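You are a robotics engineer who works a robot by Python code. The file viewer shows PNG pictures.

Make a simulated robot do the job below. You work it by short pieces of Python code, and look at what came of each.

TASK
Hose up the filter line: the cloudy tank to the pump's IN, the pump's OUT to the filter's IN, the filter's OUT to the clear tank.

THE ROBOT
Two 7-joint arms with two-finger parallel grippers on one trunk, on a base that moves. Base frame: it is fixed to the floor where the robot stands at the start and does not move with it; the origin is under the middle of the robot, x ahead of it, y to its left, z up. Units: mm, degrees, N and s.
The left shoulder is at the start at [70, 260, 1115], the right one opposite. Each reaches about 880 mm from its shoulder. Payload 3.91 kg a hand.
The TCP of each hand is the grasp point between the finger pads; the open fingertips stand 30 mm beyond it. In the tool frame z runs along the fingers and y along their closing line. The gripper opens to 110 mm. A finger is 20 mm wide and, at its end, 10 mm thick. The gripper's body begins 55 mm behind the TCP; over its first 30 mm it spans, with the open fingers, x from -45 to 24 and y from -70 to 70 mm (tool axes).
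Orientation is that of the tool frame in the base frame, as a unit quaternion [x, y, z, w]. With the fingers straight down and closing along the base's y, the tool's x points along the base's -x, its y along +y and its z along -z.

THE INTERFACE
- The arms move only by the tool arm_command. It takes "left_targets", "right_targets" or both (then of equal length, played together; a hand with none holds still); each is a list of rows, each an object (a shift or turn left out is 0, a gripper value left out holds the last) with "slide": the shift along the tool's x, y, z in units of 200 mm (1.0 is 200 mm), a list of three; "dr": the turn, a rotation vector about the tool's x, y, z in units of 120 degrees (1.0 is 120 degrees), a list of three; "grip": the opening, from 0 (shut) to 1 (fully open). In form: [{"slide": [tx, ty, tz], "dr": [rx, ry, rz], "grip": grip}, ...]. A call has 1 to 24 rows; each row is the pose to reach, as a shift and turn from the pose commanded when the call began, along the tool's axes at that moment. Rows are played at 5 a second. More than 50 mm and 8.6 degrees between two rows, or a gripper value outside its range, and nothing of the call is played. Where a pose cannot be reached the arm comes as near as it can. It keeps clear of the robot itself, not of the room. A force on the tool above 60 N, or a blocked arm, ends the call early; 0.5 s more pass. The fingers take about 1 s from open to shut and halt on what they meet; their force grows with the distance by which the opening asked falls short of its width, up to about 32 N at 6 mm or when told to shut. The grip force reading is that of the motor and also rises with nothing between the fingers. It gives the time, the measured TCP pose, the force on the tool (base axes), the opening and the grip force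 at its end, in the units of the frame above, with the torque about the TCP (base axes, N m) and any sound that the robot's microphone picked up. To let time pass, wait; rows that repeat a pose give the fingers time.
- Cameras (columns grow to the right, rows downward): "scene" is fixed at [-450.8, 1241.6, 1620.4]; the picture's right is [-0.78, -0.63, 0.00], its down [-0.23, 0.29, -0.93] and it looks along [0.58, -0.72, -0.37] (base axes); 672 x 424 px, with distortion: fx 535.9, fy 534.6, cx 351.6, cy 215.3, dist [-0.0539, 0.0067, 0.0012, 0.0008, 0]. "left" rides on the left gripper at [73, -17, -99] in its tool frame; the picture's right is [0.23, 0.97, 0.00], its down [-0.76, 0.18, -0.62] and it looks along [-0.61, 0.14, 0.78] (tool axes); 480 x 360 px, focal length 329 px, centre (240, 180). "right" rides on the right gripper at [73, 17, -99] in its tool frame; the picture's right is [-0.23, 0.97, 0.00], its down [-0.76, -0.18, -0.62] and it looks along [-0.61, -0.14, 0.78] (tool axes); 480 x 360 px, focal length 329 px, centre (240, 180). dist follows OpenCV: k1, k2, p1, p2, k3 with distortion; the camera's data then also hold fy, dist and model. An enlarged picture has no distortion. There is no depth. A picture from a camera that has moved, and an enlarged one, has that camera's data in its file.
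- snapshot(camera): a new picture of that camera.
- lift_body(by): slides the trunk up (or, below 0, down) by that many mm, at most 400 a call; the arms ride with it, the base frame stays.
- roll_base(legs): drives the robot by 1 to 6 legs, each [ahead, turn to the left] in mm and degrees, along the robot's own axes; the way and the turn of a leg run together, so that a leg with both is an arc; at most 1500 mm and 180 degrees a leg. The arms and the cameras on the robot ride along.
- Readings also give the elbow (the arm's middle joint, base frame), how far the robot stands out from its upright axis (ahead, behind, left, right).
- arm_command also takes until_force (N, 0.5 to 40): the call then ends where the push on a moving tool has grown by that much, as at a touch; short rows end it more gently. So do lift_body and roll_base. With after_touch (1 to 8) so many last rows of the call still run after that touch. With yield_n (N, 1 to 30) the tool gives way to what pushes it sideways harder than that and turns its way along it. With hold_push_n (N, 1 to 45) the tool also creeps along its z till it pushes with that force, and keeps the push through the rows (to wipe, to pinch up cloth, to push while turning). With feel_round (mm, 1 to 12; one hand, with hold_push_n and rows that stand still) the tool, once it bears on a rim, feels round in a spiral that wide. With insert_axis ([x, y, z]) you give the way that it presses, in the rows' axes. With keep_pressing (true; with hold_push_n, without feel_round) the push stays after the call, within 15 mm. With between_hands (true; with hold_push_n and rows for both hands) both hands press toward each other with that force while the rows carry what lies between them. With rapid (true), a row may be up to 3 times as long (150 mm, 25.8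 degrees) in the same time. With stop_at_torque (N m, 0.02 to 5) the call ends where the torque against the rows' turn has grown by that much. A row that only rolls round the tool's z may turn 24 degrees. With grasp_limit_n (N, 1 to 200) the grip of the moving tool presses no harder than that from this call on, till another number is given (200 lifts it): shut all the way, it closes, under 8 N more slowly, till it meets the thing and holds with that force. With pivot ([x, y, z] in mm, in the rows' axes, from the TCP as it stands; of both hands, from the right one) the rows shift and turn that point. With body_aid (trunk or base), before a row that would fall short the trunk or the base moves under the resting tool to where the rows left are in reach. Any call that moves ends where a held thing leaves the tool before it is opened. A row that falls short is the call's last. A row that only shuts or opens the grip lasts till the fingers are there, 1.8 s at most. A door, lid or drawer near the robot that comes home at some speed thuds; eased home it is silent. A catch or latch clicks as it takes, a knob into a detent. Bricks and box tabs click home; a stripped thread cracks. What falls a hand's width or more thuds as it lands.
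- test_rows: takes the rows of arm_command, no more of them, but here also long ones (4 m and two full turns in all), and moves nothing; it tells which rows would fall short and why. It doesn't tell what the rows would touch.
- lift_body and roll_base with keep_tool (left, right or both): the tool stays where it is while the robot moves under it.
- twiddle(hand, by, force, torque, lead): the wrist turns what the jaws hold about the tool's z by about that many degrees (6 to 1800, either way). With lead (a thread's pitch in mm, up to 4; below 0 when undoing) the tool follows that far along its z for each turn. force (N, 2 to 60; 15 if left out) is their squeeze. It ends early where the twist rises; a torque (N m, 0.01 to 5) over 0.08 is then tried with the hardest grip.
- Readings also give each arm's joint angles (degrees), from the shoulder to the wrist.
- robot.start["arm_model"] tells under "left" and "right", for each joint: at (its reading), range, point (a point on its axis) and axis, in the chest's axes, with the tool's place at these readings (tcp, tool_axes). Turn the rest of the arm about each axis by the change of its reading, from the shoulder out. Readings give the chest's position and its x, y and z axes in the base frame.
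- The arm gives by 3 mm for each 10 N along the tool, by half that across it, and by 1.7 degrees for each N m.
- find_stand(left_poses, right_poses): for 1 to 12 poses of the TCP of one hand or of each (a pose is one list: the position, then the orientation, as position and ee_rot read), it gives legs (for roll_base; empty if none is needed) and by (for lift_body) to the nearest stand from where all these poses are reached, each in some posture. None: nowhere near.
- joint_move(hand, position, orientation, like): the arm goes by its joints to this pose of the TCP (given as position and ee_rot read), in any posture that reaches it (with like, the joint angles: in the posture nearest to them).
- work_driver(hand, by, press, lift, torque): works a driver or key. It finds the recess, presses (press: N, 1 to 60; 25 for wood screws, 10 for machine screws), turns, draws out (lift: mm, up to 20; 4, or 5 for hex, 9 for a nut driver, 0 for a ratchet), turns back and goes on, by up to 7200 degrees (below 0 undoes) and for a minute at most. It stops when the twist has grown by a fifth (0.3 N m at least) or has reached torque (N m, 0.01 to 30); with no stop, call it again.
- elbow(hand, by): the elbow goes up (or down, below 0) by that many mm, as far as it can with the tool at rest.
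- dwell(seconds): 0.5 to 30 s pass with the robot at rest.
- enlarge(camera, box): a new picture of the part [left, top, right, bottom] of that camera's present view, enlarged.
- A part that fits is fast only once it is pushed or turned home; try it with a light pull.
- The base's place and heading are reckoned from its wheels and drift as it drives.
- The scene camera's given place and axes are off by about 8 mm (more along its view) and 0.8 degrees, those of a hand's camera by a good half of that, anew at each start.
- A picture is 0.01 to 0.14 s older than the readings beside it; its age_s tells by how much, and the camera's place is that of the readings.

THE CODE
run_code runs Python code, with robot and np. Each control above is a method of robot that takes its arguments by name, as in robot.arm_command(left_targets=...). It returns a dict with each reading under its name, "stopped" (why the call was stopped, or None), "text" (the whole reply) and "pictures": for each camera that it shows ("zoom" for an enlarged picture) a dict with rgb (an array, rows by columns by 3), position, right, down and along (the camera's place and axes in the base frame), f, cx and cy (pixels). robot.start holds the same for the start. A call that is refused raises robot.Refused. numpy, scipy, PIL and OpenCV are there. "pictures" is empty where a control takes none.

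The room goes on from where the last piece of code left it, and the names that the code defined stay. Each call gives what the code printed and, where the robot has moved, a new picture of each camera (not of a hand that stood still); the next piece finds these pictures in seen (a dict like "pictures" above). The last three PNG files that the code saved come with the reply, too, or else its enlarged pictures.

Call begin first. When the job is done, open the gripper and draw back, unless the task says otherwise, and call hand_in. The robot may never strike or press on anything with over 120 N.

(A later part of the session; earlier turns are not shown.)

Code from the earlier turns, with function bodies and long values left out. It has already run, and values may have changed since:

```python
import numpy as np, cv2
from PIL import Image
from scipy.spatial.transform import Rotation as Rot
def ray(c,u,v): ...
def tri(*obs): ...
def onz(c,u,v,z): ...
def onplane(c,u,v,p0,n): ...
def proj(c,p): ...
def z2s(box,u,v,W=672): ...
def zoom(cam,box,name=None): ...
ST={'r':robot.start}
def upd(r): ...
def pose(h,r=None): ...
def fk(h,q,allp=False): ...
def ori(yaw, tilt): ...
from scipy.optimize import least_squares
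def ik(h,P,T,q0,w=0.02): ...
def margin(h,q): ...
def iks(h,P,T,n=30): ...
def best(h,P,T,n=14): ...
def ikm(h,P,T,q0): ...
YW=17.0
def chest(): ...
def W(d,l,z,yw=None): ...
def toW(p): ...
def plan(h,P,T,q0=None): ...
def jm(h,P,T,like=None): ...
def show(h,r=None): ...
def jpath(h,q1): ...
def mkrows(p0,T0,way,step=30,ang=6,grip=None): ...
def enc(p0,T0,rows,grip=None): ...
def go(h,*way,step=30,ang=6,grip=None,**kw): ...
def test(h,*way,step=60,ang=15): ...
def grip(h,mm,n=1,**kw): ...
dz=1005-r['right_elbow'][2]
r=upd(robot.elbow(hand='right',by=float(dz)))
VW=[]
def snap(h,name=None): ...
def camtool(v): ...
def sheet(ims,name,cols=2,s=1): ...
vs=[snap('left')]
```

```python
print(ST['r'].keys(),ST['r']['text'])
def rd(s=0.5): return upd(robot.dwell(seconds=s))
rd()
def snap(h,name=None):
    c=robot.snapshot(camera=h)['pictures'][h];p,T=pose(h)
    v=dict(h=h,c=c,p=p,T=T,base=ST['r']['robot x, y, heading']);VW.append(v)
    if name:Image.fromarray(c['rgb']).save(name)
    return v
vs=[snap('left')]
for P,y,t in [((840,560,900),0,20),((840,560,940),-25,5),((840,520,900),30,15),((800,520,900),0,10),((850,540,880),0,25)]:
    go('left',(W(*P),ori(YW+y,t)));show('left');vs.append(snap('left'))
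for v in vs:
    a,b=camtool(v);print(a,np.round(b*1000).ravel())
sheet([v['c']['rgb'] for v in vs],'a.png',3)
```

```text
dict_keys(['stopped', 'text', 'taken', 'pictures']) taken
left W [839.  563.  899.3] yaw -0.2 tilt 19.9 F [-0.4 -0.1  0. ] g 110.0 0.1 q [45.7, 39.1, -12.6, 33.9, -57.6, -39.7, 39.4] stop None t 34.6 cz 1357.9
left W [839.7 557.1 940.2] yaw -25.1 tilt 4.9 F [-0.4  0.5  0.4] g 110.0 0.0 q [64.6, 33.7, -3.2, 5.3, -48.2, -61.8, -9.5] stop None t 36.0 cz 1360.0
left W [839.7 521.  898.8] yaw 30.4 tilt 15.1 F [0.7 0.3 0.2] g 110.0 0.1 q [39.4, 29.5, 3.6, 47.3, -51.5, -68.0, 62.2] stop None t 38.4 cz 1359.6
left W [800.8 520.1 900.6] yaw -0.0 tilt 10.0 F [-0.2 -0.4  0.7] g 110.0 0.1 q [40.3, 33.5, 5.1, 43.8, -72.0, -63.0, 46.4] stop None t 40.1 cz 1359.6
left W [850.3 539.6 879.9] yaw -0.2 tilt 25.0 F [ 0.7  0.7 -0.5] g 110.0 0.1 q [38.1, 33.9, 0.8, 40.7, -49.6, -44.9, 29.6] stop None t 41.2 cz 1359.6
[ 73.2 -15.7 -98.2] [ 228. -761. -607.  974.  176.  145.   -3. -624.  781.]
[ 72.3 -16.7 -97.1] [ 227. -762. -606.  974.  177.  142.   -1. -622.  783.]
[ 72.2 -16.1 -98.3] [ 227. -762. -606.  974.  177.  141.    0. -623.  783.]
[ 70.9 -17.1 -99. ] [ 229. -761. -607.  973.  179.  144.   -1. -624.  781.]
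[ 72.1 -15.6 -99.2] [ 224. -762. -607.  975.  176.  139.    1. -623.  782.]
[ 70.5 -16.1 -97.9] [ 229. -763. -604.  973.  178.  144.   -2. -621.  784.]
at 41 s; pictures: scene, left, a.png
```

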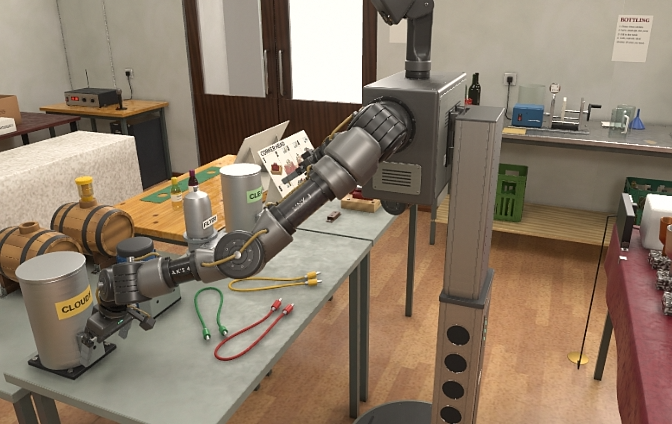

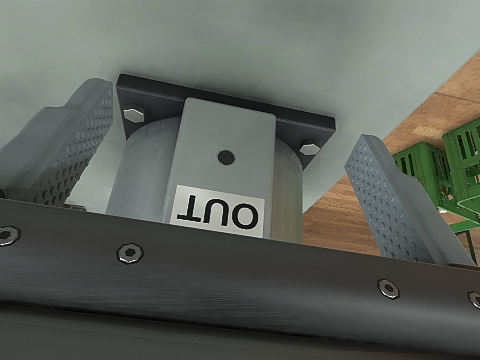

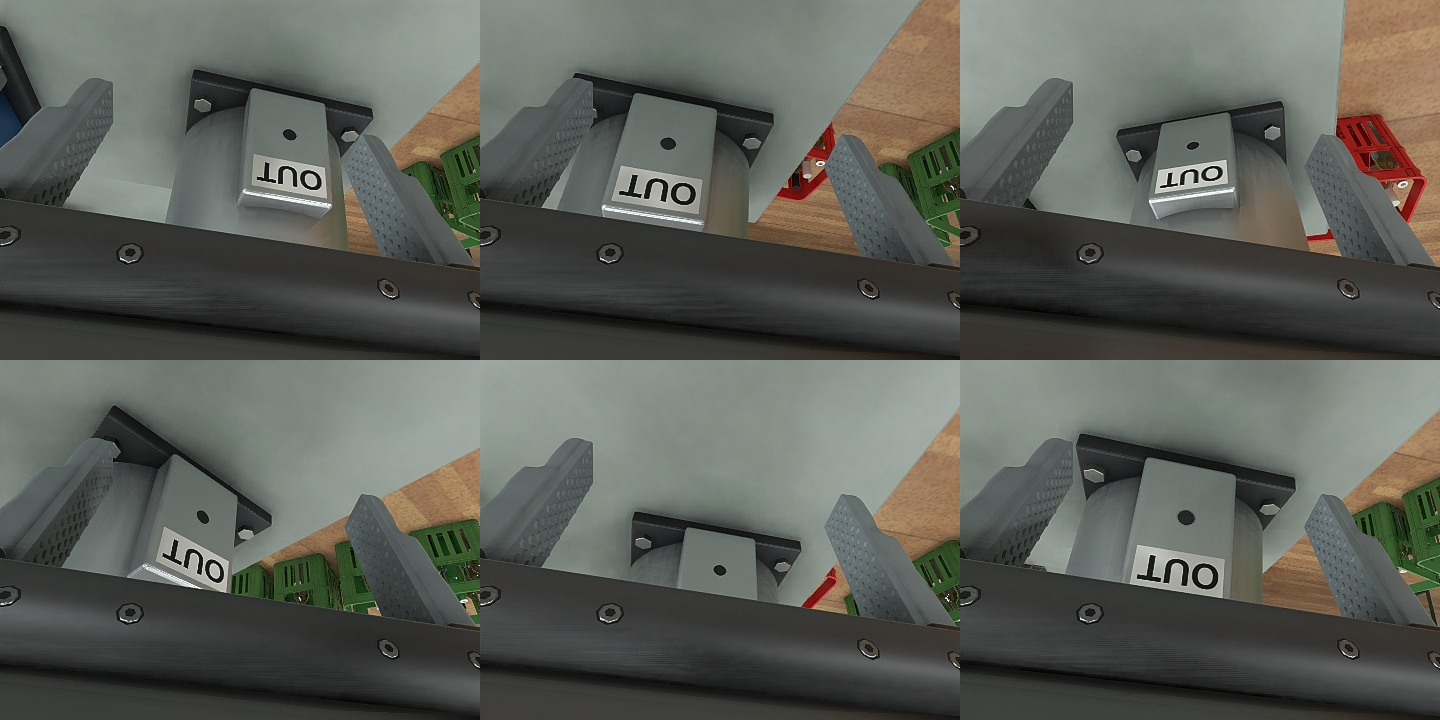

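```python
def blob(rgb,u,v,rad=14,dark=True):
    g=cv2.cvtColor(rgb,cv2.COLOR_RGB2GRAY).astype(float);u=int(round(u));v=int(round(v))
    x0=max(0,u-rad);y0=max(0,v-rad)
    w=g[y0:v+rad+1,x0:u+rad+1];w=cv2.resize(w,None,fx=4,fy=4,interpolation=cv2.INTER_CUBIC)
    if not dark:w=-w
    cy,cx=(v-y0)*4+2,(u-x0)*4+2
    lo=np.median(w[cy-6:cy+6,cx-6:cx+6]);hi=np.median(np.r_[w[0],w[-1],w[:,0],w[:,-1]])
    m=(w<(lo+hi)/2).astype(np.uint8);n,lab,st,ce=cv2.connectedComponentsWithStats(m)
    k=lab[cy,cx]
    if k==0:return None
    cs,_=cv2.findContours((lab==k).astype(np.uint8),cv2.RETR_EXTERNAL,cv2.CHAIN_APPROX_NONE);M=cv2.moments(cs[0])
    e=cv2.fitEllipse(cs[0])
    return np.array([x0+(M['m10']/M['m00']+.5)/4,y0+(M['m01']/M['m00']+.5)/4,max(e[1])/4])
hp=[(289,135),(188,143),(233,145),(203,157),(240,210),(226,157)]
b1=[(202,105),None,(173,156),None,(163,182),(134,115)]
b2=[(350,136),(272,144),(312,132),(247,172),(302,206),(309,149)]
OB=[]
for nm,pts,dk in (('cl',hp,True),('b1',b1,False),('b2',b2,False)):
    ob=[]
    for v,p in zip(vs,pts):
        if p is None: continue
        b=blob(v['c']['rgb'],*p,dark=dk,rad=14 if dk else 11);print(nm,p,b)
        if b is not None and np.linalg.norm(b[:2]-p)<3: ob.append((v['c'],b[0],b[1]));OB.append((nm,v,b[:2]))
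    P,res=tri(*ob);print(nm,toW(P),res)
```

```text
cl (289, 135) [289.7 134.8  13.9]
cl (188, 143) [188.2 143.7  15.4]
cl (233, 145) [232.9 145.8  12.5]
cl (203, 157) [202.9 157.1  15.1]
cl (240, 210) [239.9 210.4  12.6]
cl (226, 157) [226.2 157.7  17.1]
cl [895.8 539.6 848.3] [0.4, 1.0, 0.5, 0.8, 0.6, 0.7]
b1 (202, 105) [202.5 105.5  17.6]
b1 (173, 156) [173.8 155.8  15.3]
b1 (163, 182) [163.1 183.3  16.8]
b1 (134, 115) [134.  115.6  21.8]
b1 [919.6 481.3 816.7] [0.6, 0.1, 0.5, 0.7]
b2 (350, 136) [353.2 139.   22.2]
b2 (272, 144) [272.  143.4  17.5]
b2 (312, 132) [312.7 133.1  16.5]
b2 (247, 172) [249.2 177.2  21.5]
b2 (302, 206) [302.6 207.   15.2]
b2 (309, 149) [312.  151.5  22.5]
b2 [918.8 597.9 816.3] [0.4, 0.6, 0.4]
at 41 s; pictures: none, as the robot has not moved
```

```python
vp=[]
for P,y,t in [((820,440,920),0,20),((830,310,900),0,20),((830,240,890),0,20),((830,280,930),30,5),((830,280,910),-30,10),((820,60,910),0,20),((830,0,900),-10,15)]:
    go('left',(W(*P),ori(YW+y,t)));show('left');vp.append(snap('left'))
sheet([v['c']['rgb'] for v in vp[1:]],'a.png',3)
```

```text
left W [821.7 441.  920.9] yaw 0.1 tilt 20.4 F [ 0.2  1.3 -0.4] g 110.0 0.0 q [32.1, 26.7, 8.7, 66.5, -75.7, -65.3, 59.1] stop None t 42.5 cz 1359.6
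left W [829.2 308.8 901.2] yaw 0.1 tilt 19.5 F [-0.1  1.8 -0.2] g 110.0 0.1 q [30.5, 15.8, 0.8, 73.0, -70.8, -73.5, 66.2] stop None t 44.1 cz 1359.6
left W [830.3 241.4 888.9] yaw 0.3 tilt 20.1 F [ 0.3 -0.2  0.1] g 110.0 0.2 q [29.5, 11.9, -7.5, 75.1, -61.9, -75.4, 66.8] stop None t 45.2 cz 1359.6
left W [830.2 278.4 928.8] yaw 29.7 tilt 5.1 F [0.8 0.2 1. ] g 110.0 0.1 q [37.7, -0.6, 21.3, 66.5, -64.5, -106.0, 75.1] stop None t 46.9 cz 1359.6
left W [829.2 280.5 912.4] yaw -29.8 tilt 9.8 F [0.  0.1 0.2] g 110.0 0.1 q [36.2, 0.6, 26.1, 65.2, -69.7, -97.4, 16.4] stop None t 49.5 cz 1359.7
left W [819.8  59.4 908.5] yaw -0.1 tilt 20.1 F [-0.4 -0.2 -0.4] g 110.0 0.0 q [29.8, -2.1, -24.1, 77.1, -33.7, -86.2, 57.3] stop None t 51.6 cz 1359.7
left W [830.1   0.1 900.8] yaw -10.0 tilt 14.8 F [-0.1  0.1  1. ] g 110.0 0.0 q [36.1, -8.6, -24.5, 62.4, -35.0, -83.0, 50.9] stop None t 52.7 cz 1359.7
at 53 s; pictures: scene, left, a.png
```

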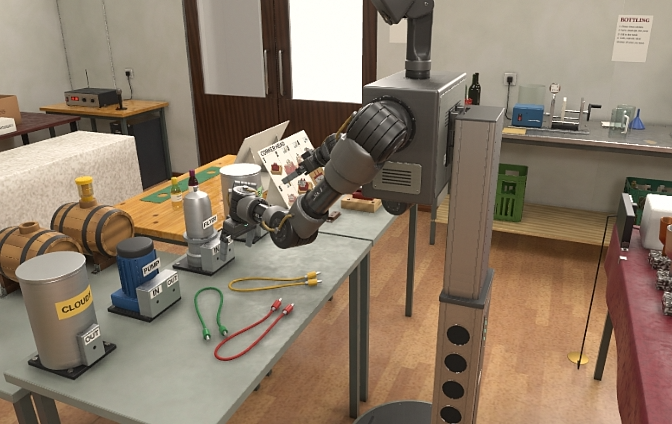

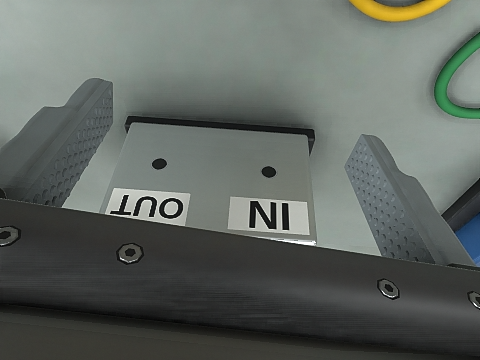

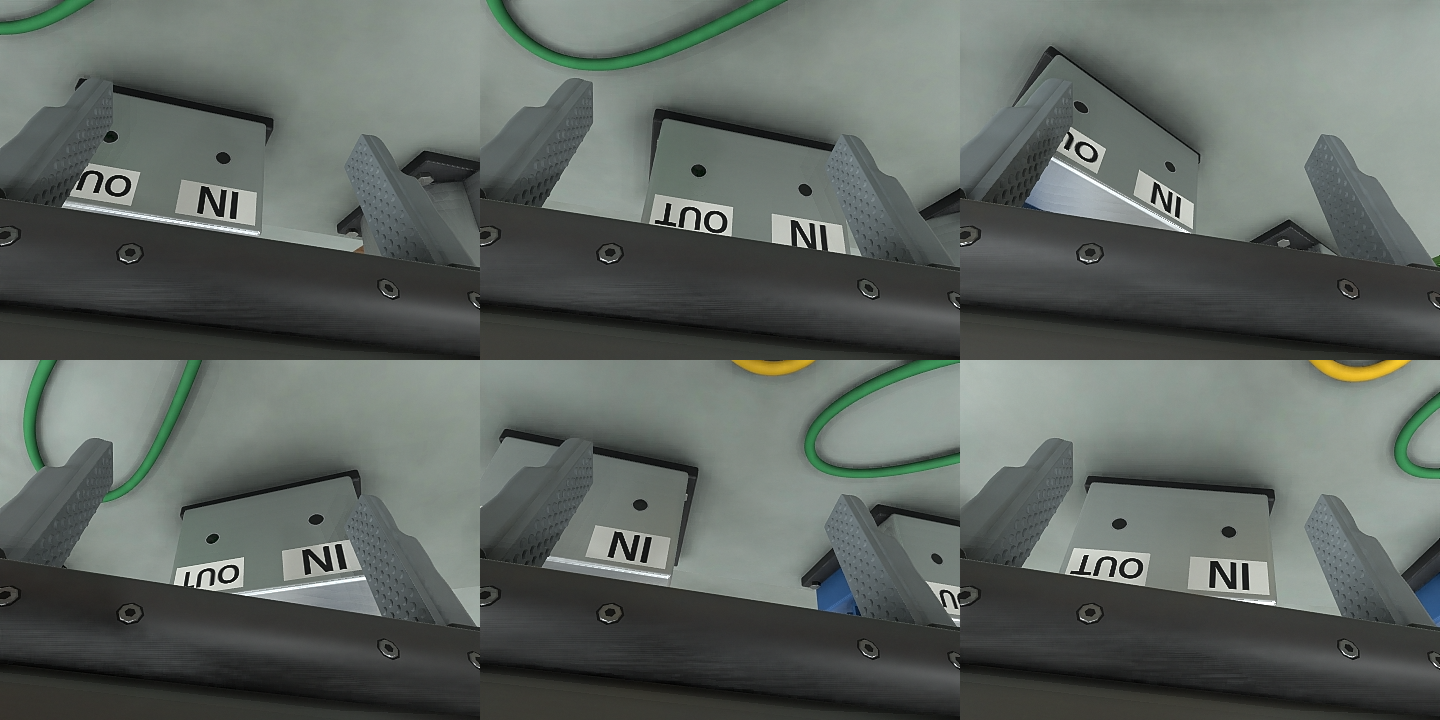

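```python
obs={'pi':[(1,223,158),(2,325,190),(3,210,166),(4,316,159)],'po':[(2,218,170),(3,121,106),(4,212,178),(5,456,198)],'fi':[(5,160,145),(6,268,172)],'fo':[(6,159,164)]}
for nm,l in obs.items():
    ob=[]
    for i,u,v in l:
        b=blob(vp[i]['c']['rgb'],u,v,rad=11)
        ob.append((vp[i]['c'],b[0],b[1]));OB.append((nm,vp[i],b[:2]))
    if len(ob)>1:
        P,res=tri(*ob);print(nm,toW(P),res)
    else: print(nm,toW(onz(*ob[0],848.3)))
vg=[]
go('left',(W(770,200,960),ori(YW,10)))
for P,y,t in [((720,330,930),0,0),((720,330,930),60,5),((730,330,930),120,10)]:
    go('left',(W(*P),ori(YW+y,t)));show('left');vg.append(snap('left'))
sheet([v['c']['rgb'] for v in vg],'a.png',3)
```

```text
pi [896.7 309.5 846.3] [0.9, 0.3, 0.8, 0.7]
po [896.6 239.5 847.1] [0.7, 0.8, 0.5, 0.7]
fi [892.1  19.6 850.9] [1.6, 1.6]
fo [893.2 -49.1 848.3]
left W [721.  332.1 929.5] yaw 0.0 tilt -0.0 F [0.4 0.6 0.2] g 110.0 0.0 q [76.7, 44.1, -102.7, 91.5, -68.2, -9.8, 136.3] stop None t 58.6 cz 1359.7
left W [720.9 331.6 929.4] yaw 39.5 tilt 3.4 F [-0.4 -0.6 -0.9] g 110.0 0.0 q [62.0, 44.0, -76.8, 90.9, -83.1, -23.2, 172.5] stop None t 60.8 cz 1359.5
short 9.570133050084719 : [12.0, 9.4, 12.0, 126.2, -70.1, -74.2, 67.0]
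right_elbow: [478.7, -214.9, 1002.7]
left joints allow a turn about the tool's z of: [360.0, 0.0]
trunk travel left (down, up): [-870.0, 70.0]
robot x, y, heading: [208.9, 47.5, 17.1]
stands out: [577.0, 284.0, 578.0, 410.0]
chest position: [213.9, 47.3, 1361.3]
chest axes: [[0.9552, 0.2958, -0.0002], [-0.2958, 0.9552, -0.0004], [0.0001, 0.0004, 1.0]]
left W [720.5 330.6 928.7] yaw 40.0 tilt 3.4 F [-0.9  0.2  0.7] g 110.0 0.1 q [62.0, 43.9, -76.9, 90.5, -83.0, -23.2, 172.8] stop None t 61.1 cz 1361.3
at 61 s; pictures: scene, left, a.png
```

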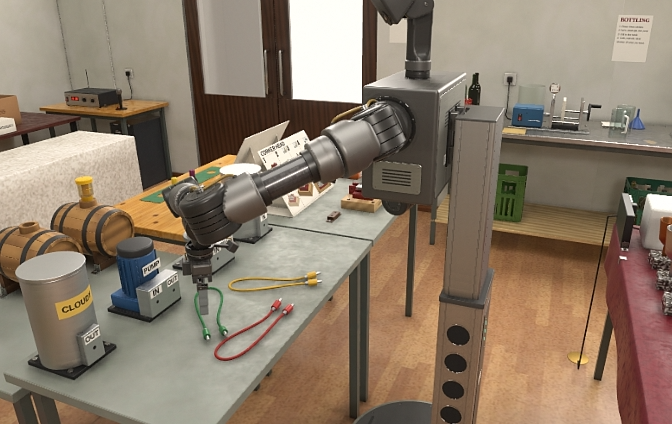

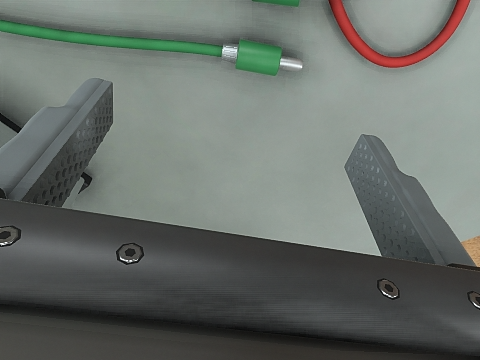

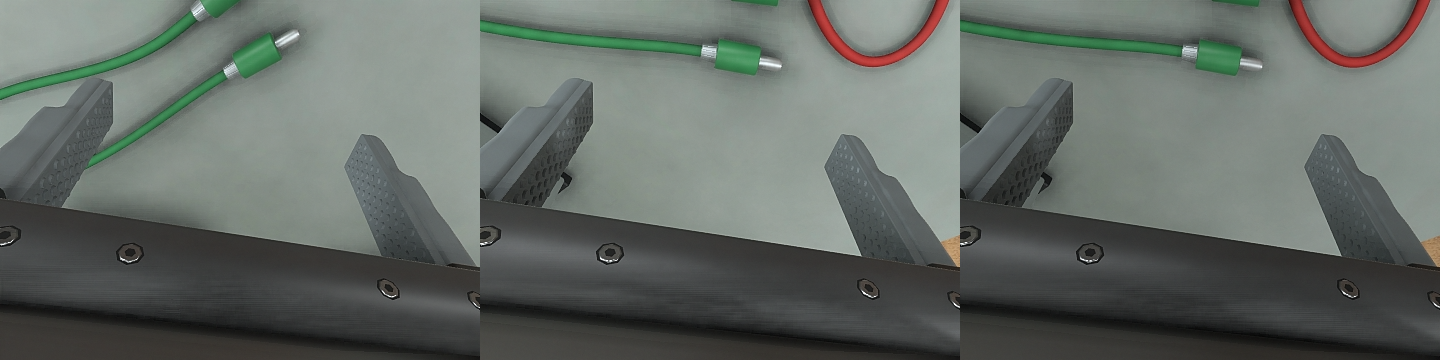

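```python
print('g2',toW(tri((vg[0]['c'],257,56),(vg[1]['c'],257,57))[0]))
for u,v in ((257,56),(299,34),(232,70),(218,2)): print(toW(onz(vg[0]['c'],u,v,811)))
go('left',(W(790,330,900),ori(YW,25)));show('left')
def elb(h,q):
    c,C=chest();ez=(c+C@fk(h,q,True)[2][3]);dz=ez[2]-ST['r'][h+'_elbow'][2]
    print('elbow target',toW(ez),'now',toW(ST['r'][h+'_elbow']))
    if abs(dz)>8: upd(robot.elbow(hand=h,by=float(dz)))
    show(h)
p,T=pose('left');q,m=plan('left',p,T,[30,10,0,70,0,-90,0]);print(q,m)
elb('left',q)
for P,y,t in [((730,330,900),60,15),((730,330,900),130,10),((720,330,830),130,18)]:
    print(plan('left',W(*P),ori(YW+y,t),[30,10,0,70,0,-90,y]))
```

```text
g2 [718.5 343.5 797.5]
[714.6 341.9 811. ]
[695.5 364.  811. ]
[727.3 328.  811. ]
[689.4 311.3 811. ]
left W [792.3 330.7 899.9] yaw 0.1 tilt 24.5 F [-0.1  0.6  0.1] g 110.0 0.0 q [60.5, 47.2, -86.9, 89.9, -47.7, -33.2, 118.3] stop None t 63.1 cz 1361.5
[ 17.9   2.2  21.8  90.2 -42.  -83.1  20.2] 25.218323439539176
elbow target [ 430.7  269.1 1010.9] now [ 531.4  499.8 1227.1]
left W [790.  329.4 901.1] yaw -0.1 tilt 24.7 F [ 0.6 -0.8 -0.3] g 110.0 0.1 q [19.4, 6.2, 20.4, 88.1, -60.2, -80.7, 39.8] stop None t 65.9 cz 1358.5
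(array([  13.8,   12.9,   -7.3,   97.8,    2.9, -103.7,   62.1]), np.float64(11.276797111580166))
(array([  20.3,    8.4,   -0.2,   87.9,    0. , -114. ,  126.6]), -1)
(array([  20.6,   10.9,  -10.3,   74.7,    3.3, -106.4,  131. ]), np.float64(8.561510352302136))
at 66 s; pictures: scene, left
```

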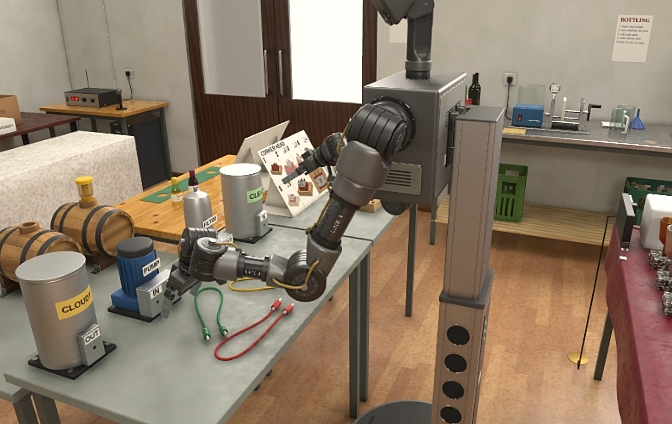

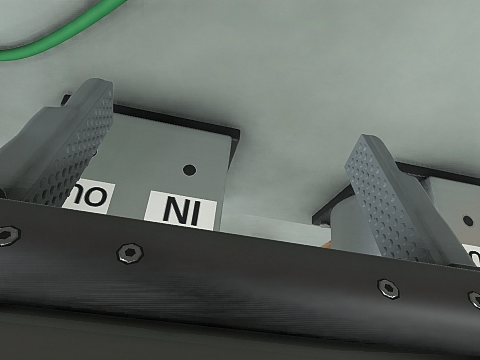

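```python
upd(robot.lift_body(by=50));show('left')
print(test('left',(W(740,320,890),ori(YW+65,15)),(W(715,315,880),ori(YW+130,15))))
go('left',(W(740,320,890),ori(YW+65,15)));show('left');vg.append(snap('left'))
go('left',(W(730,300,880),ori(YW+130,12)));show('left');vg.append(snap('left'))
sheet([v['c']['rgb'] for v in vg[-2:]],'a.png',2)
```

```text
left W [790.9 330.4 949.6] yaw -0.0 tilt 24.9 F [ 1.1 -0.2  0.1] g 110.0 0.1 q [18.9, 6.1, 19.9, 88.5, -57.8, -80.5, 37.9] stop None t 67.2 cz 1411.4
every row is in reach
left W [740.1 321.  891.3] yaw 64.9 tilt 15.0 F [-0.1 -0.8  0.1] g 110.0 0.0 q [15.1, 11.8, -7.2, 85.5, -12.8, -94.3, 82.1] stop None t 69.7 cz 1411.4
left W [729.9 297.9 880.1] yaw 130.1 tilt 12.3 F [-0.3 -0.2 -0.6] g 110.0 0.0 q [20.5, 8.4, -12.8, 75.5, 16.9, -103.6, 121.5] stop None t 72.4 cz 1411.4
at 72 s; pictures: scene, right, left, a.png
```

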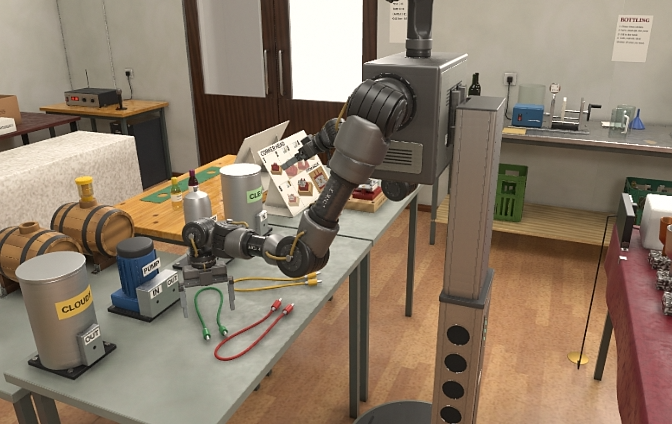

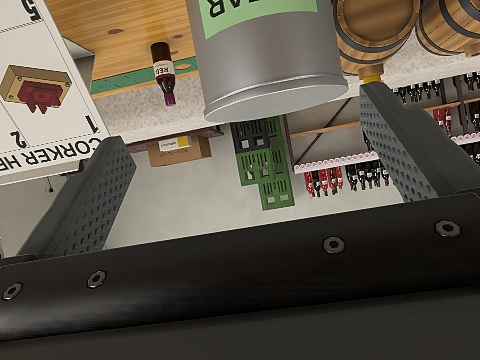

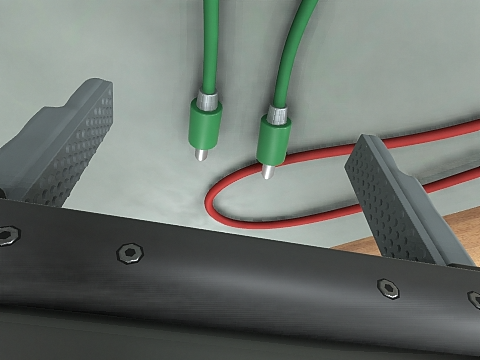

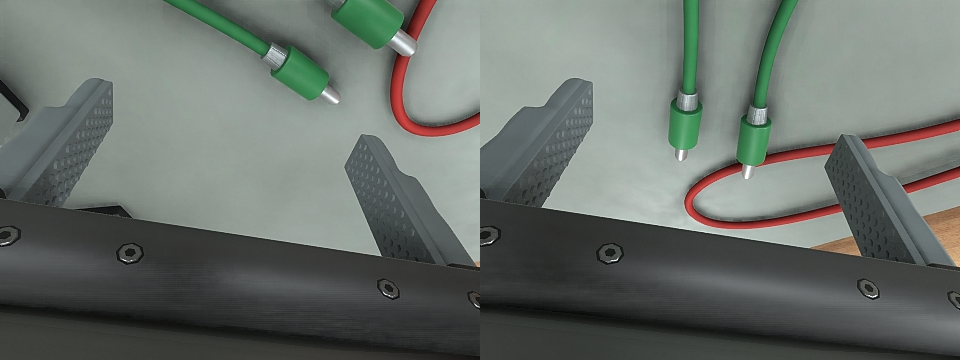

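```python
z1=zoom('scene',[190,290,300,370],'a.png');z2=zoom('left',[165,75,325,195],'b.png')
```

```text
at 72 s; pictures: a.png, b.png
```

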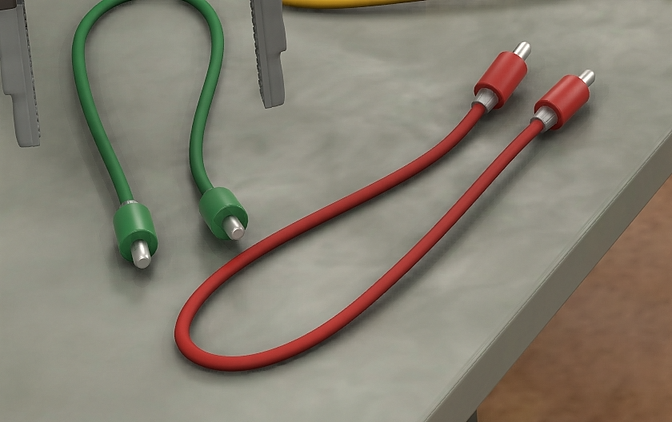

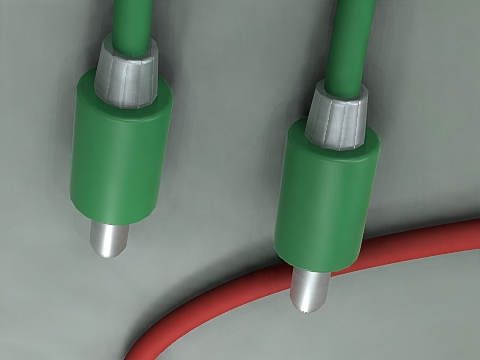

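```python
def crop(rgb,u,v,w=60,h=45,s=5):
    im=Image.fromarray(rgb).crop((u-w,v-h,u+w,v+h)).resize((2*w*s,2*h*s),Image.BICUBIC);return np.array(im)
sheet([crop(vg[0]['c']['rgb'],260,50),crop(vg[1]['c']['rgb'],260,55),crop(vg[3]['c']['rgb'],300,75),crop(vg[4]['c']['rgb'],240,135)],'a.png',2)
```

```text
at 72 s; pictures: a.png
```

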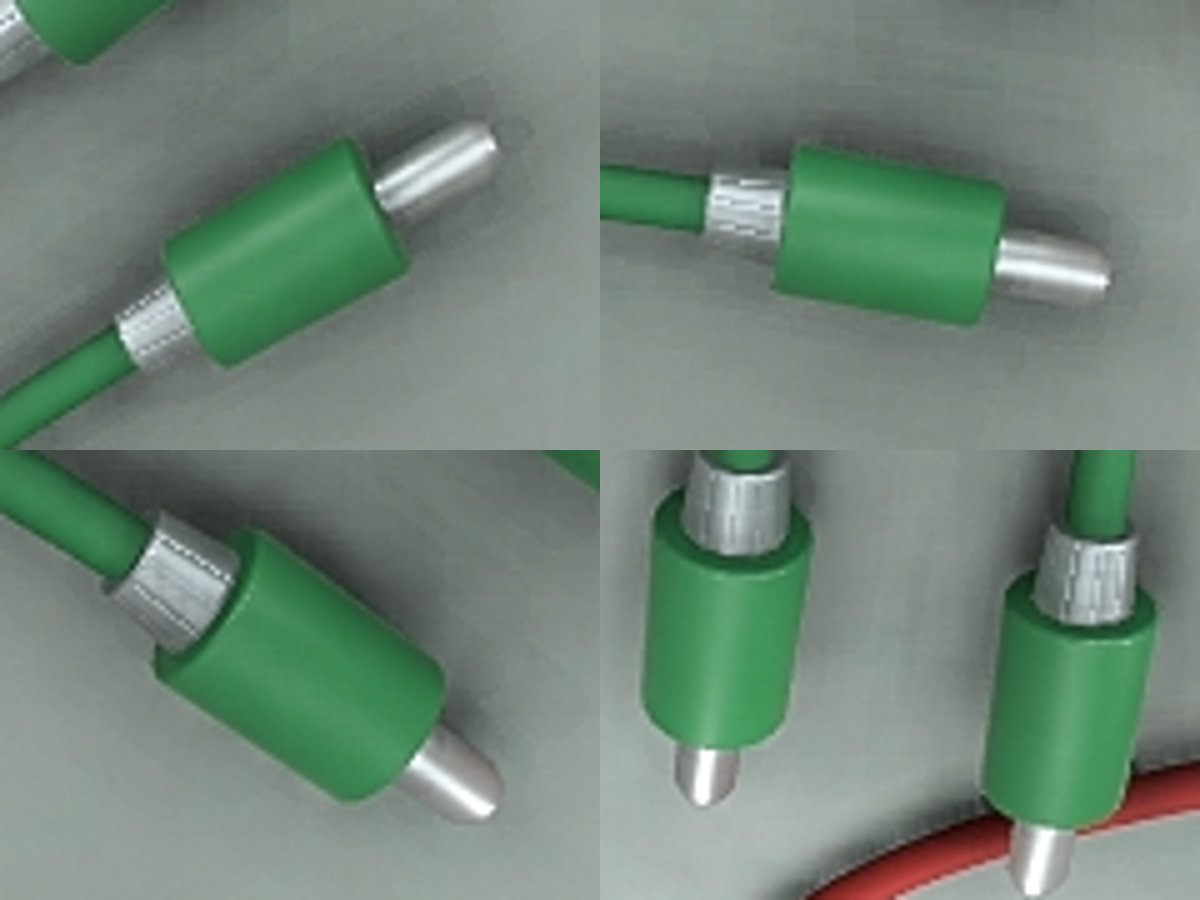

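```python
def cmask(rgb,col):
    a=rgb.astype(float);Rr,G,B=a[...,0],a[...,1],a[...,2];s=Rr+G+B+1
    if col=='g': return (G-Rr)/s
    if col=='r': return (Rr-G)/s
    if col=='y': return ((Rr+G)/2-B)/s
THR={'g':0.11,'r':0.16,'y':0.15}
def outline(c,u,v,col,rad=45,s=4,opn=0):
    u=int(u);v=int(v);x0=max(0,u-rad);y0=max(0,v-rad)
    w=cv2.resize(c['rgb'][y0:v+rad,x0:u+rad],None,fx=s,fy=s,interpolation=cv2.INTER_CUBIC)
    m=(cv2.GaussianBlur(cmask(w,col),(0,0),1.0)>THR[col]).astype(np.uint8)
    if opn: m=cv2.morphologyEx(m,cv2.MORPH_OPEN,cv2.getStructuringElement(cv2.MORPH_ELLIPSE,(opn,opn)))
    n,lab=cv2.connectedComponents(m);k=lab[(v-y0)*s,(u-x0)*s]
    assert k>0
    cs,_=cv2.findContours((lab==k).astype(np.uint8),cv2.RETR_EXTERNAL,cv2.CHAIN_APPROX_NONE);ct=max(cs,key=len)
    hull=cv2.convexHull(ct);keep=[p for p in ct[:,0] if cv2.pointPolygonTest(hull,(float(p[0]),float(p[1])),True)<0.6*s]
    keep=np.array(keep);keep=keep[::max(1,len(keep)//60)]
    return (keep+.5)/s+[x0,y0]
def camfix(c,m):
    Rc=np.array([c['right'],c['down'],c['along']]).T
    R2=Rc@Rot.from_rotvec(np.radians(m[3:6])).as_matrix();d=dict(c)
    d.update(position=c['position']+Rc@m[:3],right=R2[:,0],down=R2[:,1],along=R2[:,2]);return d
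def projN(c,P):
    q=np.atleast_2d(P)-c['position'];z=q@c['along']
    return np.c_[c['cx']+c['f']*(q@c['right'])/z,c['cy']+c['f']*(q@c['down'])/z]
def axis(yaw,pit):
    y,p=np.radians([yaw,pit]);return np.array([np.cos(y)*np.cos(p),np.sin(y)*np.cos(p),np.sin(p)])
def cylpts(C,a,r,l0,l1,n=40):
    e1=np.cross(a,[0.01,0.02,1]);e1/=np.linalg.norm(e1);e2=np.cross(a,e1);t=np.linspace(0,2*np.pi,n,endpoint=False)
    ring=r*(np.outer(np.cos(t),e1)+np.outer(np.sin(t),e2));return np.vstack([C+a*l0+ring,C+a*l1+ring])
from scipy.spatial import ConvexHull
def sil(c,pts,C,a,r,L):
    eq=ConvexHull(projN(c,cylpts(C,a,r,-L/2,L/2))).equations
    return (pts@eq[:,:2].T+eq[:,2]).max(1)
OL=[('g2',vg[0],outline(vg[0]['c'],257,56,'g')),('g2',vg[1],outline(vg[1]['c'],257,57,'g')),('g2',vg[3],outline(vg[3]['c'],300,75,'g')),('g2',vg[4],outline(vg[4]['c'],205,127,'g')),('g1',vg[4],outline(vg[4]['c'],273,143,'g'))]
names=['cl','b1','b2','pi','po','fi']
x0=np.r_[np.zeros(6),np.concatenate([W(895,540,848),W(919,481,816),W(919,598,816),W(896,310,848),W(896,240,848),W(896,20,848)]),W(714,342,811),148,0,10,28]
def res(x):
    m=x[:6];o=[m[:3]/4,m[3:]/0.5]
    for nm,v,uv in OB:
        if nm in names:
            i=names.index(nm);o.append((projN(camfix(v['c'],m),x[6+3*i:9+3*i])[0]-uv)/1.0)
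    g=x[24:]
    for nm,v,pts in OL[:4]:
        o.append(sil(camfix(v['c'],m),pts,g[:3],axis(g[3],g[4]),g[5],g[6])/np.sqrt(len(pts))*2)
    return np.concatenate(o)
s=least_squares(res,x0,x_scale=1.0);x=s.x
np.set_printoptions(precision=2)
sd=np.sqrt(np.diag(np.linalg.inv(s.jac.T@s.jac)))
print('mount',x[:6],sd[:6],'cost',s.cost,len(s.fun))
for i,n in enumerate(names):print(n,toW(x[6+3*i:9+3*i]),sd[6+3*i:9+3*i])
print('g2',toW(x[24:27]),x[27]-YW,x[28:],sd[24:])
print(s.fun[6:6+2*23].reshape(-1,2).T)
MT={'left':x[:6].copy(),'right':np.zeros(6)}
```

```text
mount [-0.77  1.77 -1.16 -0.11  0.13  0.08] [1.27 2.14 1.17 0.34 0.3  0.2 ] cost 22.65418952000897 311
cl [896.22 539.54 850.78] [0.85 0.57 1.76]
b1 [920.18 481.27 819.03] [1.79 0.6  2.07]
b2 [919.42 597.8  818.78] [1.91 1.37 2.48]
pi [896.89 309.43 849.09] [1.01 0.76 1.87]
po [896.65 239.55 849.81] [0.81 0.55 1.79]
fi [894.01  19.54 852.  ] [3.58 1.15 3.14]
g2 [716.28 341.91 810.95] 132.72858372574805 [ 0.75  9.2  27.28] [0.52 0.37 2.12 1.53 3.2  0.19 0.7 ]
[[ 0.24 -1.36  0.94  0.62 -0.81  0.76  0.65  0.21 -0.48 -0.32 -0.47  0.76 -0.63 -1.29 -0.29  0.05  0.88 -0.6  -0.07 -0.13  0.26 -0.    0.28]
 [ 0.43  1.26 -0.12 -1.04  0.13 -0.64  0.51 -0.11  0.36 -0.65  0.74 -0.96 -0.2  -0.49  0.65  0.76 -1.17  1.07  0.69 -0.82 -1.21 -2.51  2.43]]
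at 72 s; pictures: none, as the robot has not moved
```

```python
RB,LB=9.2,27.3
def fitplug(obs,C0,yaw0,zfix=None,pit0=0,pfix=True):
    def f(x):
        o=[sil(camfix(v['c'],MT[v['h']]),pts,x[:3],axis(x[3],x[4]),RB,LB)/np.sqrt(len(pts))*2 for v,pts in obs]
        o.append([(x[2]-zfix)/0.5 if zfix else 0,(x[4]-pit0)/(0.5 if pfix else 20)]);return np.concatenate(o)
    s=least_squares(f,np.r_[C0,yaw0,pit0],loss='soft_l1',f_scale=0.3);return s.x,s.cost
g1,cst=fitplug([(vg[4],OL[4][2])],W(685,315,811),148,zfix=811);print(toW(g1[:3]),g1[3]-YW,cst)
TILT=22
def graspP(C,yaw,zt,back=2):
    T=ori(yaw,TILT);s=(zt-C[2])/np.cos(np.radians(TILT))
    return C-axis(yaw,0)*back-T[:,2]*s,T
P,T=graspP(g1[:3],g1[3],834.5)
go('left',(P+[0,0,32],T),grip=38/110);show('left');v=snap('left');vg.append(v)
z=zoom('left',[140,30,340,180],'a.png')
```

```text
[681.65 315.7  811.02] 140.17858917023565 0.4176807908947114
left W [689.71 309.78 865.8 ] yaw 140.0 tilt 21.7 F [-0.17  0.47 -0.4 ] g 37.5 0.0 q [19.9, 11.3, -19.5, 73.2, 21.0, -109.9, 130.9] stop None t 73.3 cz 1411.4
at 73 s; pictures: scene, left, a.png
```

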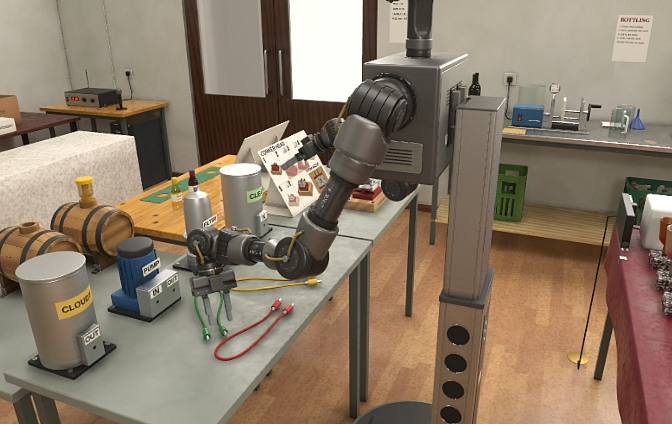

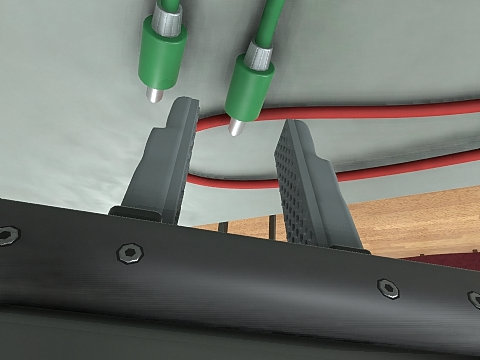

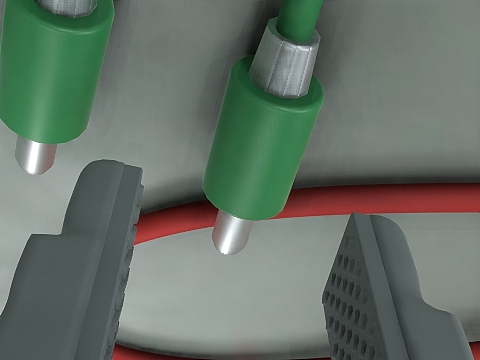

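```python
o2=outline(v['c'],249,88,'g')
g1,cst=fitplug([(vg[4],OL[4][2]),(v,o2)],g1[:3],g1[3],zfix=811,pfix=False);print(toW(g1[:3]),g1[3]-YW,g1[4],cst)
cf=camfix(v['c'],MT['left']);a=axis(g1[3],0);lt=axis(g1[3]+90,0)
for uv in ((205,123),(270,113),(310,112)):
    q=onz(cf,*uv,805)-g1[:3];print('red',q@a,q@lt)
# fingertip corners in tool frame
for uv,yy in (((199,100),-18.75),((287,119),18.75)):
    q=onplane(cf,*uv,v['p']+v['T'][:,2]*30,v['T'][:,2]);print(v['T'].T@(q-v['p']))
P,T=graspP(g1[:3],g1[3],834.5)
go('left',(P+[0,0,10],T));show('left')
go('left',(P+[0,0,-7],T),step=2,until_force=3);show('left')
```

```text
[682.01 315.94 810.99] 139.49903707627337 5.943720384516991 1.4147640006701139
red 40.519612900643104 -17.517686739862732
red 20.36993293042062 16.94456766321088
red 12.926267097897696 37.78372913104609
[ 11.33 -22.76  30.  ]
[11.15 16.58 30.  ]
left W [692.07 307.91 845.8 ] yaw 139.4 tilt 22.3 F [ 0.32 -0.31  0.  ] g 37.5 0.1 q [20.5, 10.1, -19.8, 68.1, 20.9, -105.8, 130.9] stop None t 74.1 cz 1410.5
STOP stopped in row 9 (left hand): the force on the tool changed by as much as was asked; the commanded pose now lies on the row's line, as far along as the tool got
left W [690.89 309.21 830.7 ] yaw 139.4 tilt 22.0 F [ 0.57 -0.18  0.1 ] g 37.5 0.0 q [20.5, 9.3, -19.1, 65.5, 21.0, -103.1, 130.5] stop stopped in row 9 (left hand): the force on the tool changed by as much as was asked; the commanded pose now lies on the row's line, as far along as the tool got t 76.4 cz 1410.5
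at 76 s; pictures: scene, left
```

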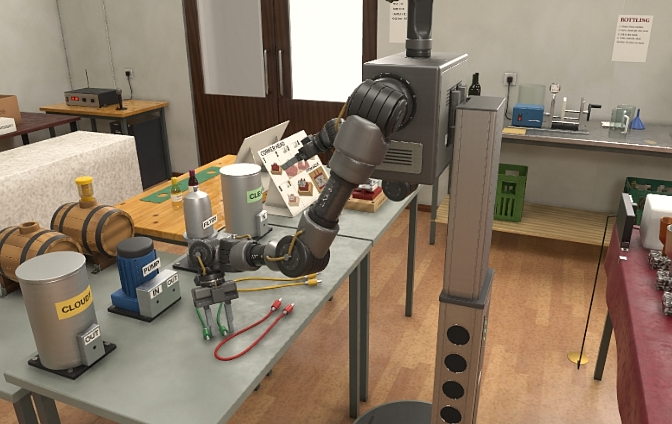

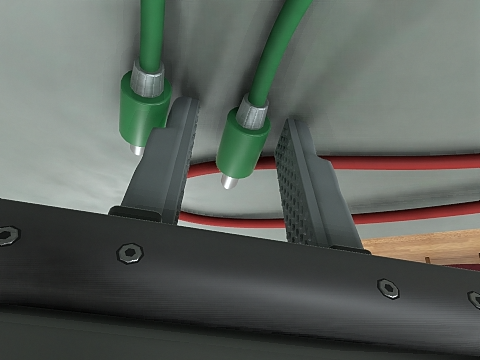

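```python
v=snap('left');vg.append(v);o3=outline(v['c'],242,145,'g')
print('fit3',fitplug([(vg[4],OL[4][2]),(vg[5],o2),(v,o3)],g1[:3],g1[3],zfix=None,pfix=False))
p,T=pose('left');go('left',(p+[0,0,1.2],T));show('left')
grip('left',0,2);show('left');v1=snap('left')
p,T=pose('left');go('left',(p+[0,0,45],T),step=12);show('left');v2=snap('left')
z=zoom('left',[160,70,320,190])
sheet([v1['c']['rgb'],z['rgb']],'a.png')
```

```text
fit3 (array([559.53, 501.82, 810.56, 156.56,   7.69]), np.float64(2.361682919283048))
left W [691.49 308.09 833.4 ] yaw 139.3 tilt 21.9 F [-0.29  0.09 -0.1 ] g 37.5 0.0 q [20.4, 9.4, -19.1, 65.7, 21.0, -103.2, 130.5] stop None t 76.8 cz 1410.5
left W [692.   309.08 833.5 ] yaw 139.4 tilt 21.9 F [0.5  0.27 1.8 ] g 17.6 32.1 q [20.5, 9.4, -19.2, 65.8, 21.0, -103.3, 130.5] stop None t 77.8 cz 1410.6
left W [690.31 308.66 876.6 ] yaw 139.6 tilt 22.0 F [ 0.12  0.07 -2.  ] g 17.6 32.4 q [20.1, 12.3, -21.3, 75.4, 21.9, -112.2, 130.8] stop None t 79.1 cz 1410.5
at 79 s; pictures: scene, left, a.png
```

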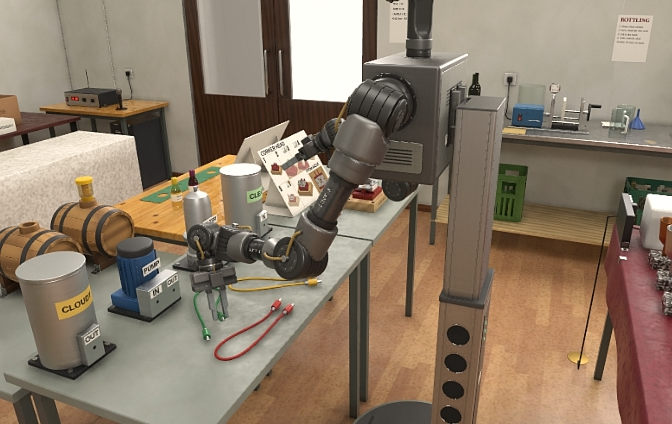

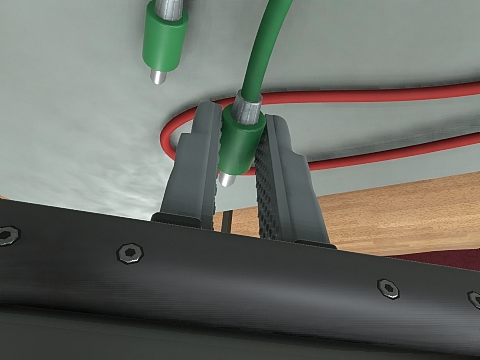

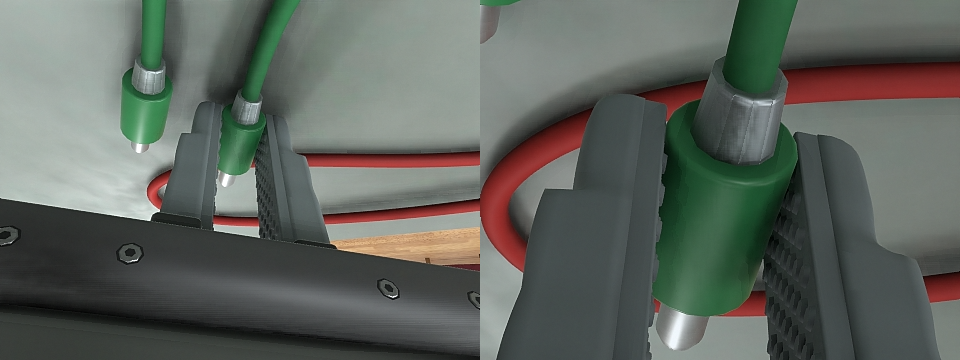

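```python
ims=[]
for P,y,t in [((680,390,880),105,15),((700,470,880),65,18),((750,530,880),25,20)]:
    go('left',(W(*P),ori(YW+y,t)),step=15,ang=5);show('left')
    ims.append(zoom('scene',[70,250,310,400])['rgb'])
sheet(ims,'a.png')
```

```text
left W [679.59 390.57 880.1 ] yaw 105.0 tilt 15.1 F [-0.42  0.34 -0.7 ] g 17.6 32.7 q [10.3, 15.7, -5.3, 87.3, 9.8, -101.1, 97.0] stop None t 81.1 cz 1410.5
left W [700.26 468.12 880.8 ] yaw 65.0 tilt 18.3 F [-0.43  0.65 -0.6 ] g 17.6 32.1 q [8.2, 17.0, 10.1, 85.5, -9.4, -85.5, 63.1] stop None t 83.4 cz 1410.5
left W [751.25 530.22 880.1 ] yaw 25.1 tilt 19.9 F [0.31 0.32 0.  ] g 17.6 32.1 q [16.7, 22.4, 22.3, 67.8, -38.1, -67.4, 37.1] stop None t 85.7 cz 1410.8
at 86 s; pictures: scene, left, a.png
```

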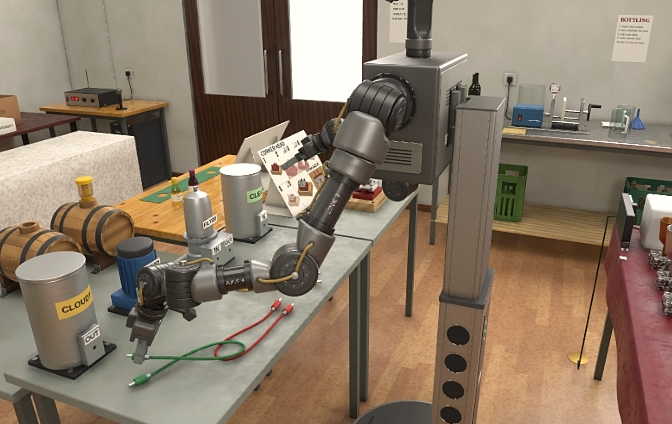

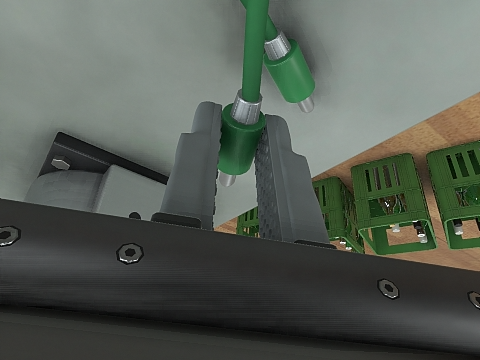

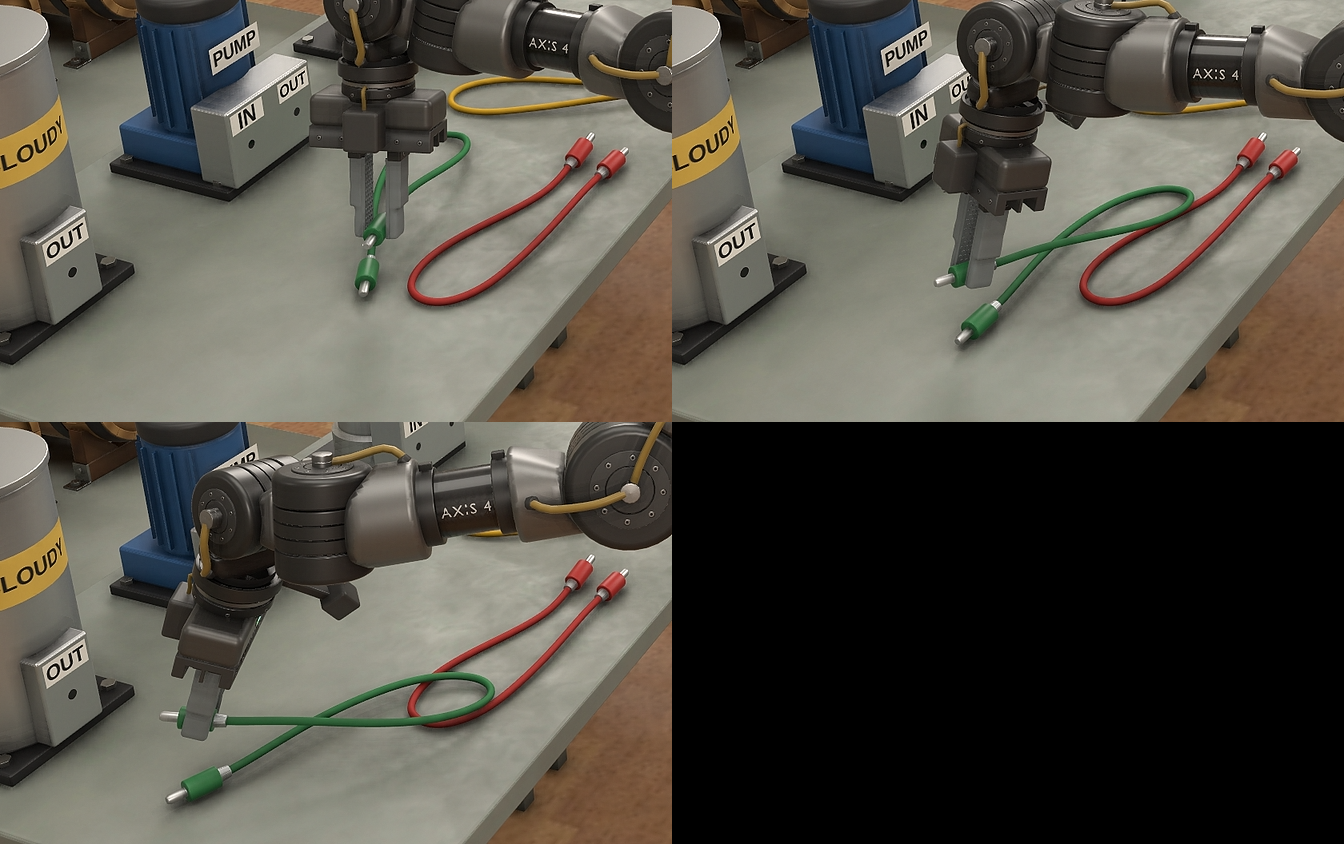

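```python
ims=[]
for P,y,t in [((790,400,895),-5,22),((805,470,880),0,22),((820,540,875),0,22)]:
    go('left',(W(*P),ori(YW+y,t)),step=15,ang=5);show('left')
    ims.append(zoom('scene',[70,250,310,400])['rgb'])
sheet(ims,'a.png')
```

```text
left W [788.97 402.2  895.  ] yaw -4.9 tilt 21.9 F [-0.01 -0.73 -0.5 ] g 17.6 31.6 q [19.7, 16.2, 17.5, 72.5, -53.4, -67.3, 28.6] stop None t 88.4 cz 1410.8
left W [805.83 467.63 880.3 ] yaw -0.3 tilt 21.9 F [-0.46 -0.49 -0.4 ] g 17.6 32.0 q [23.7, 22.2, 15.1, 59.3, -44.7, -59.5, 23.0] stop None t 89.9 cz 1410.8
left W [819.31 542.15 874.7 ] yaw 0.3 tilt 22.1 F [ 0.01 -0.32  0.  ] g 17.6 31.9 q [33.1, 28.6, 13.6, 37.5, -39.9, -49.4, 11.9] stop None t 91.6 cz 1410.8
at 92 s; pictures: scene, left, a.png
```

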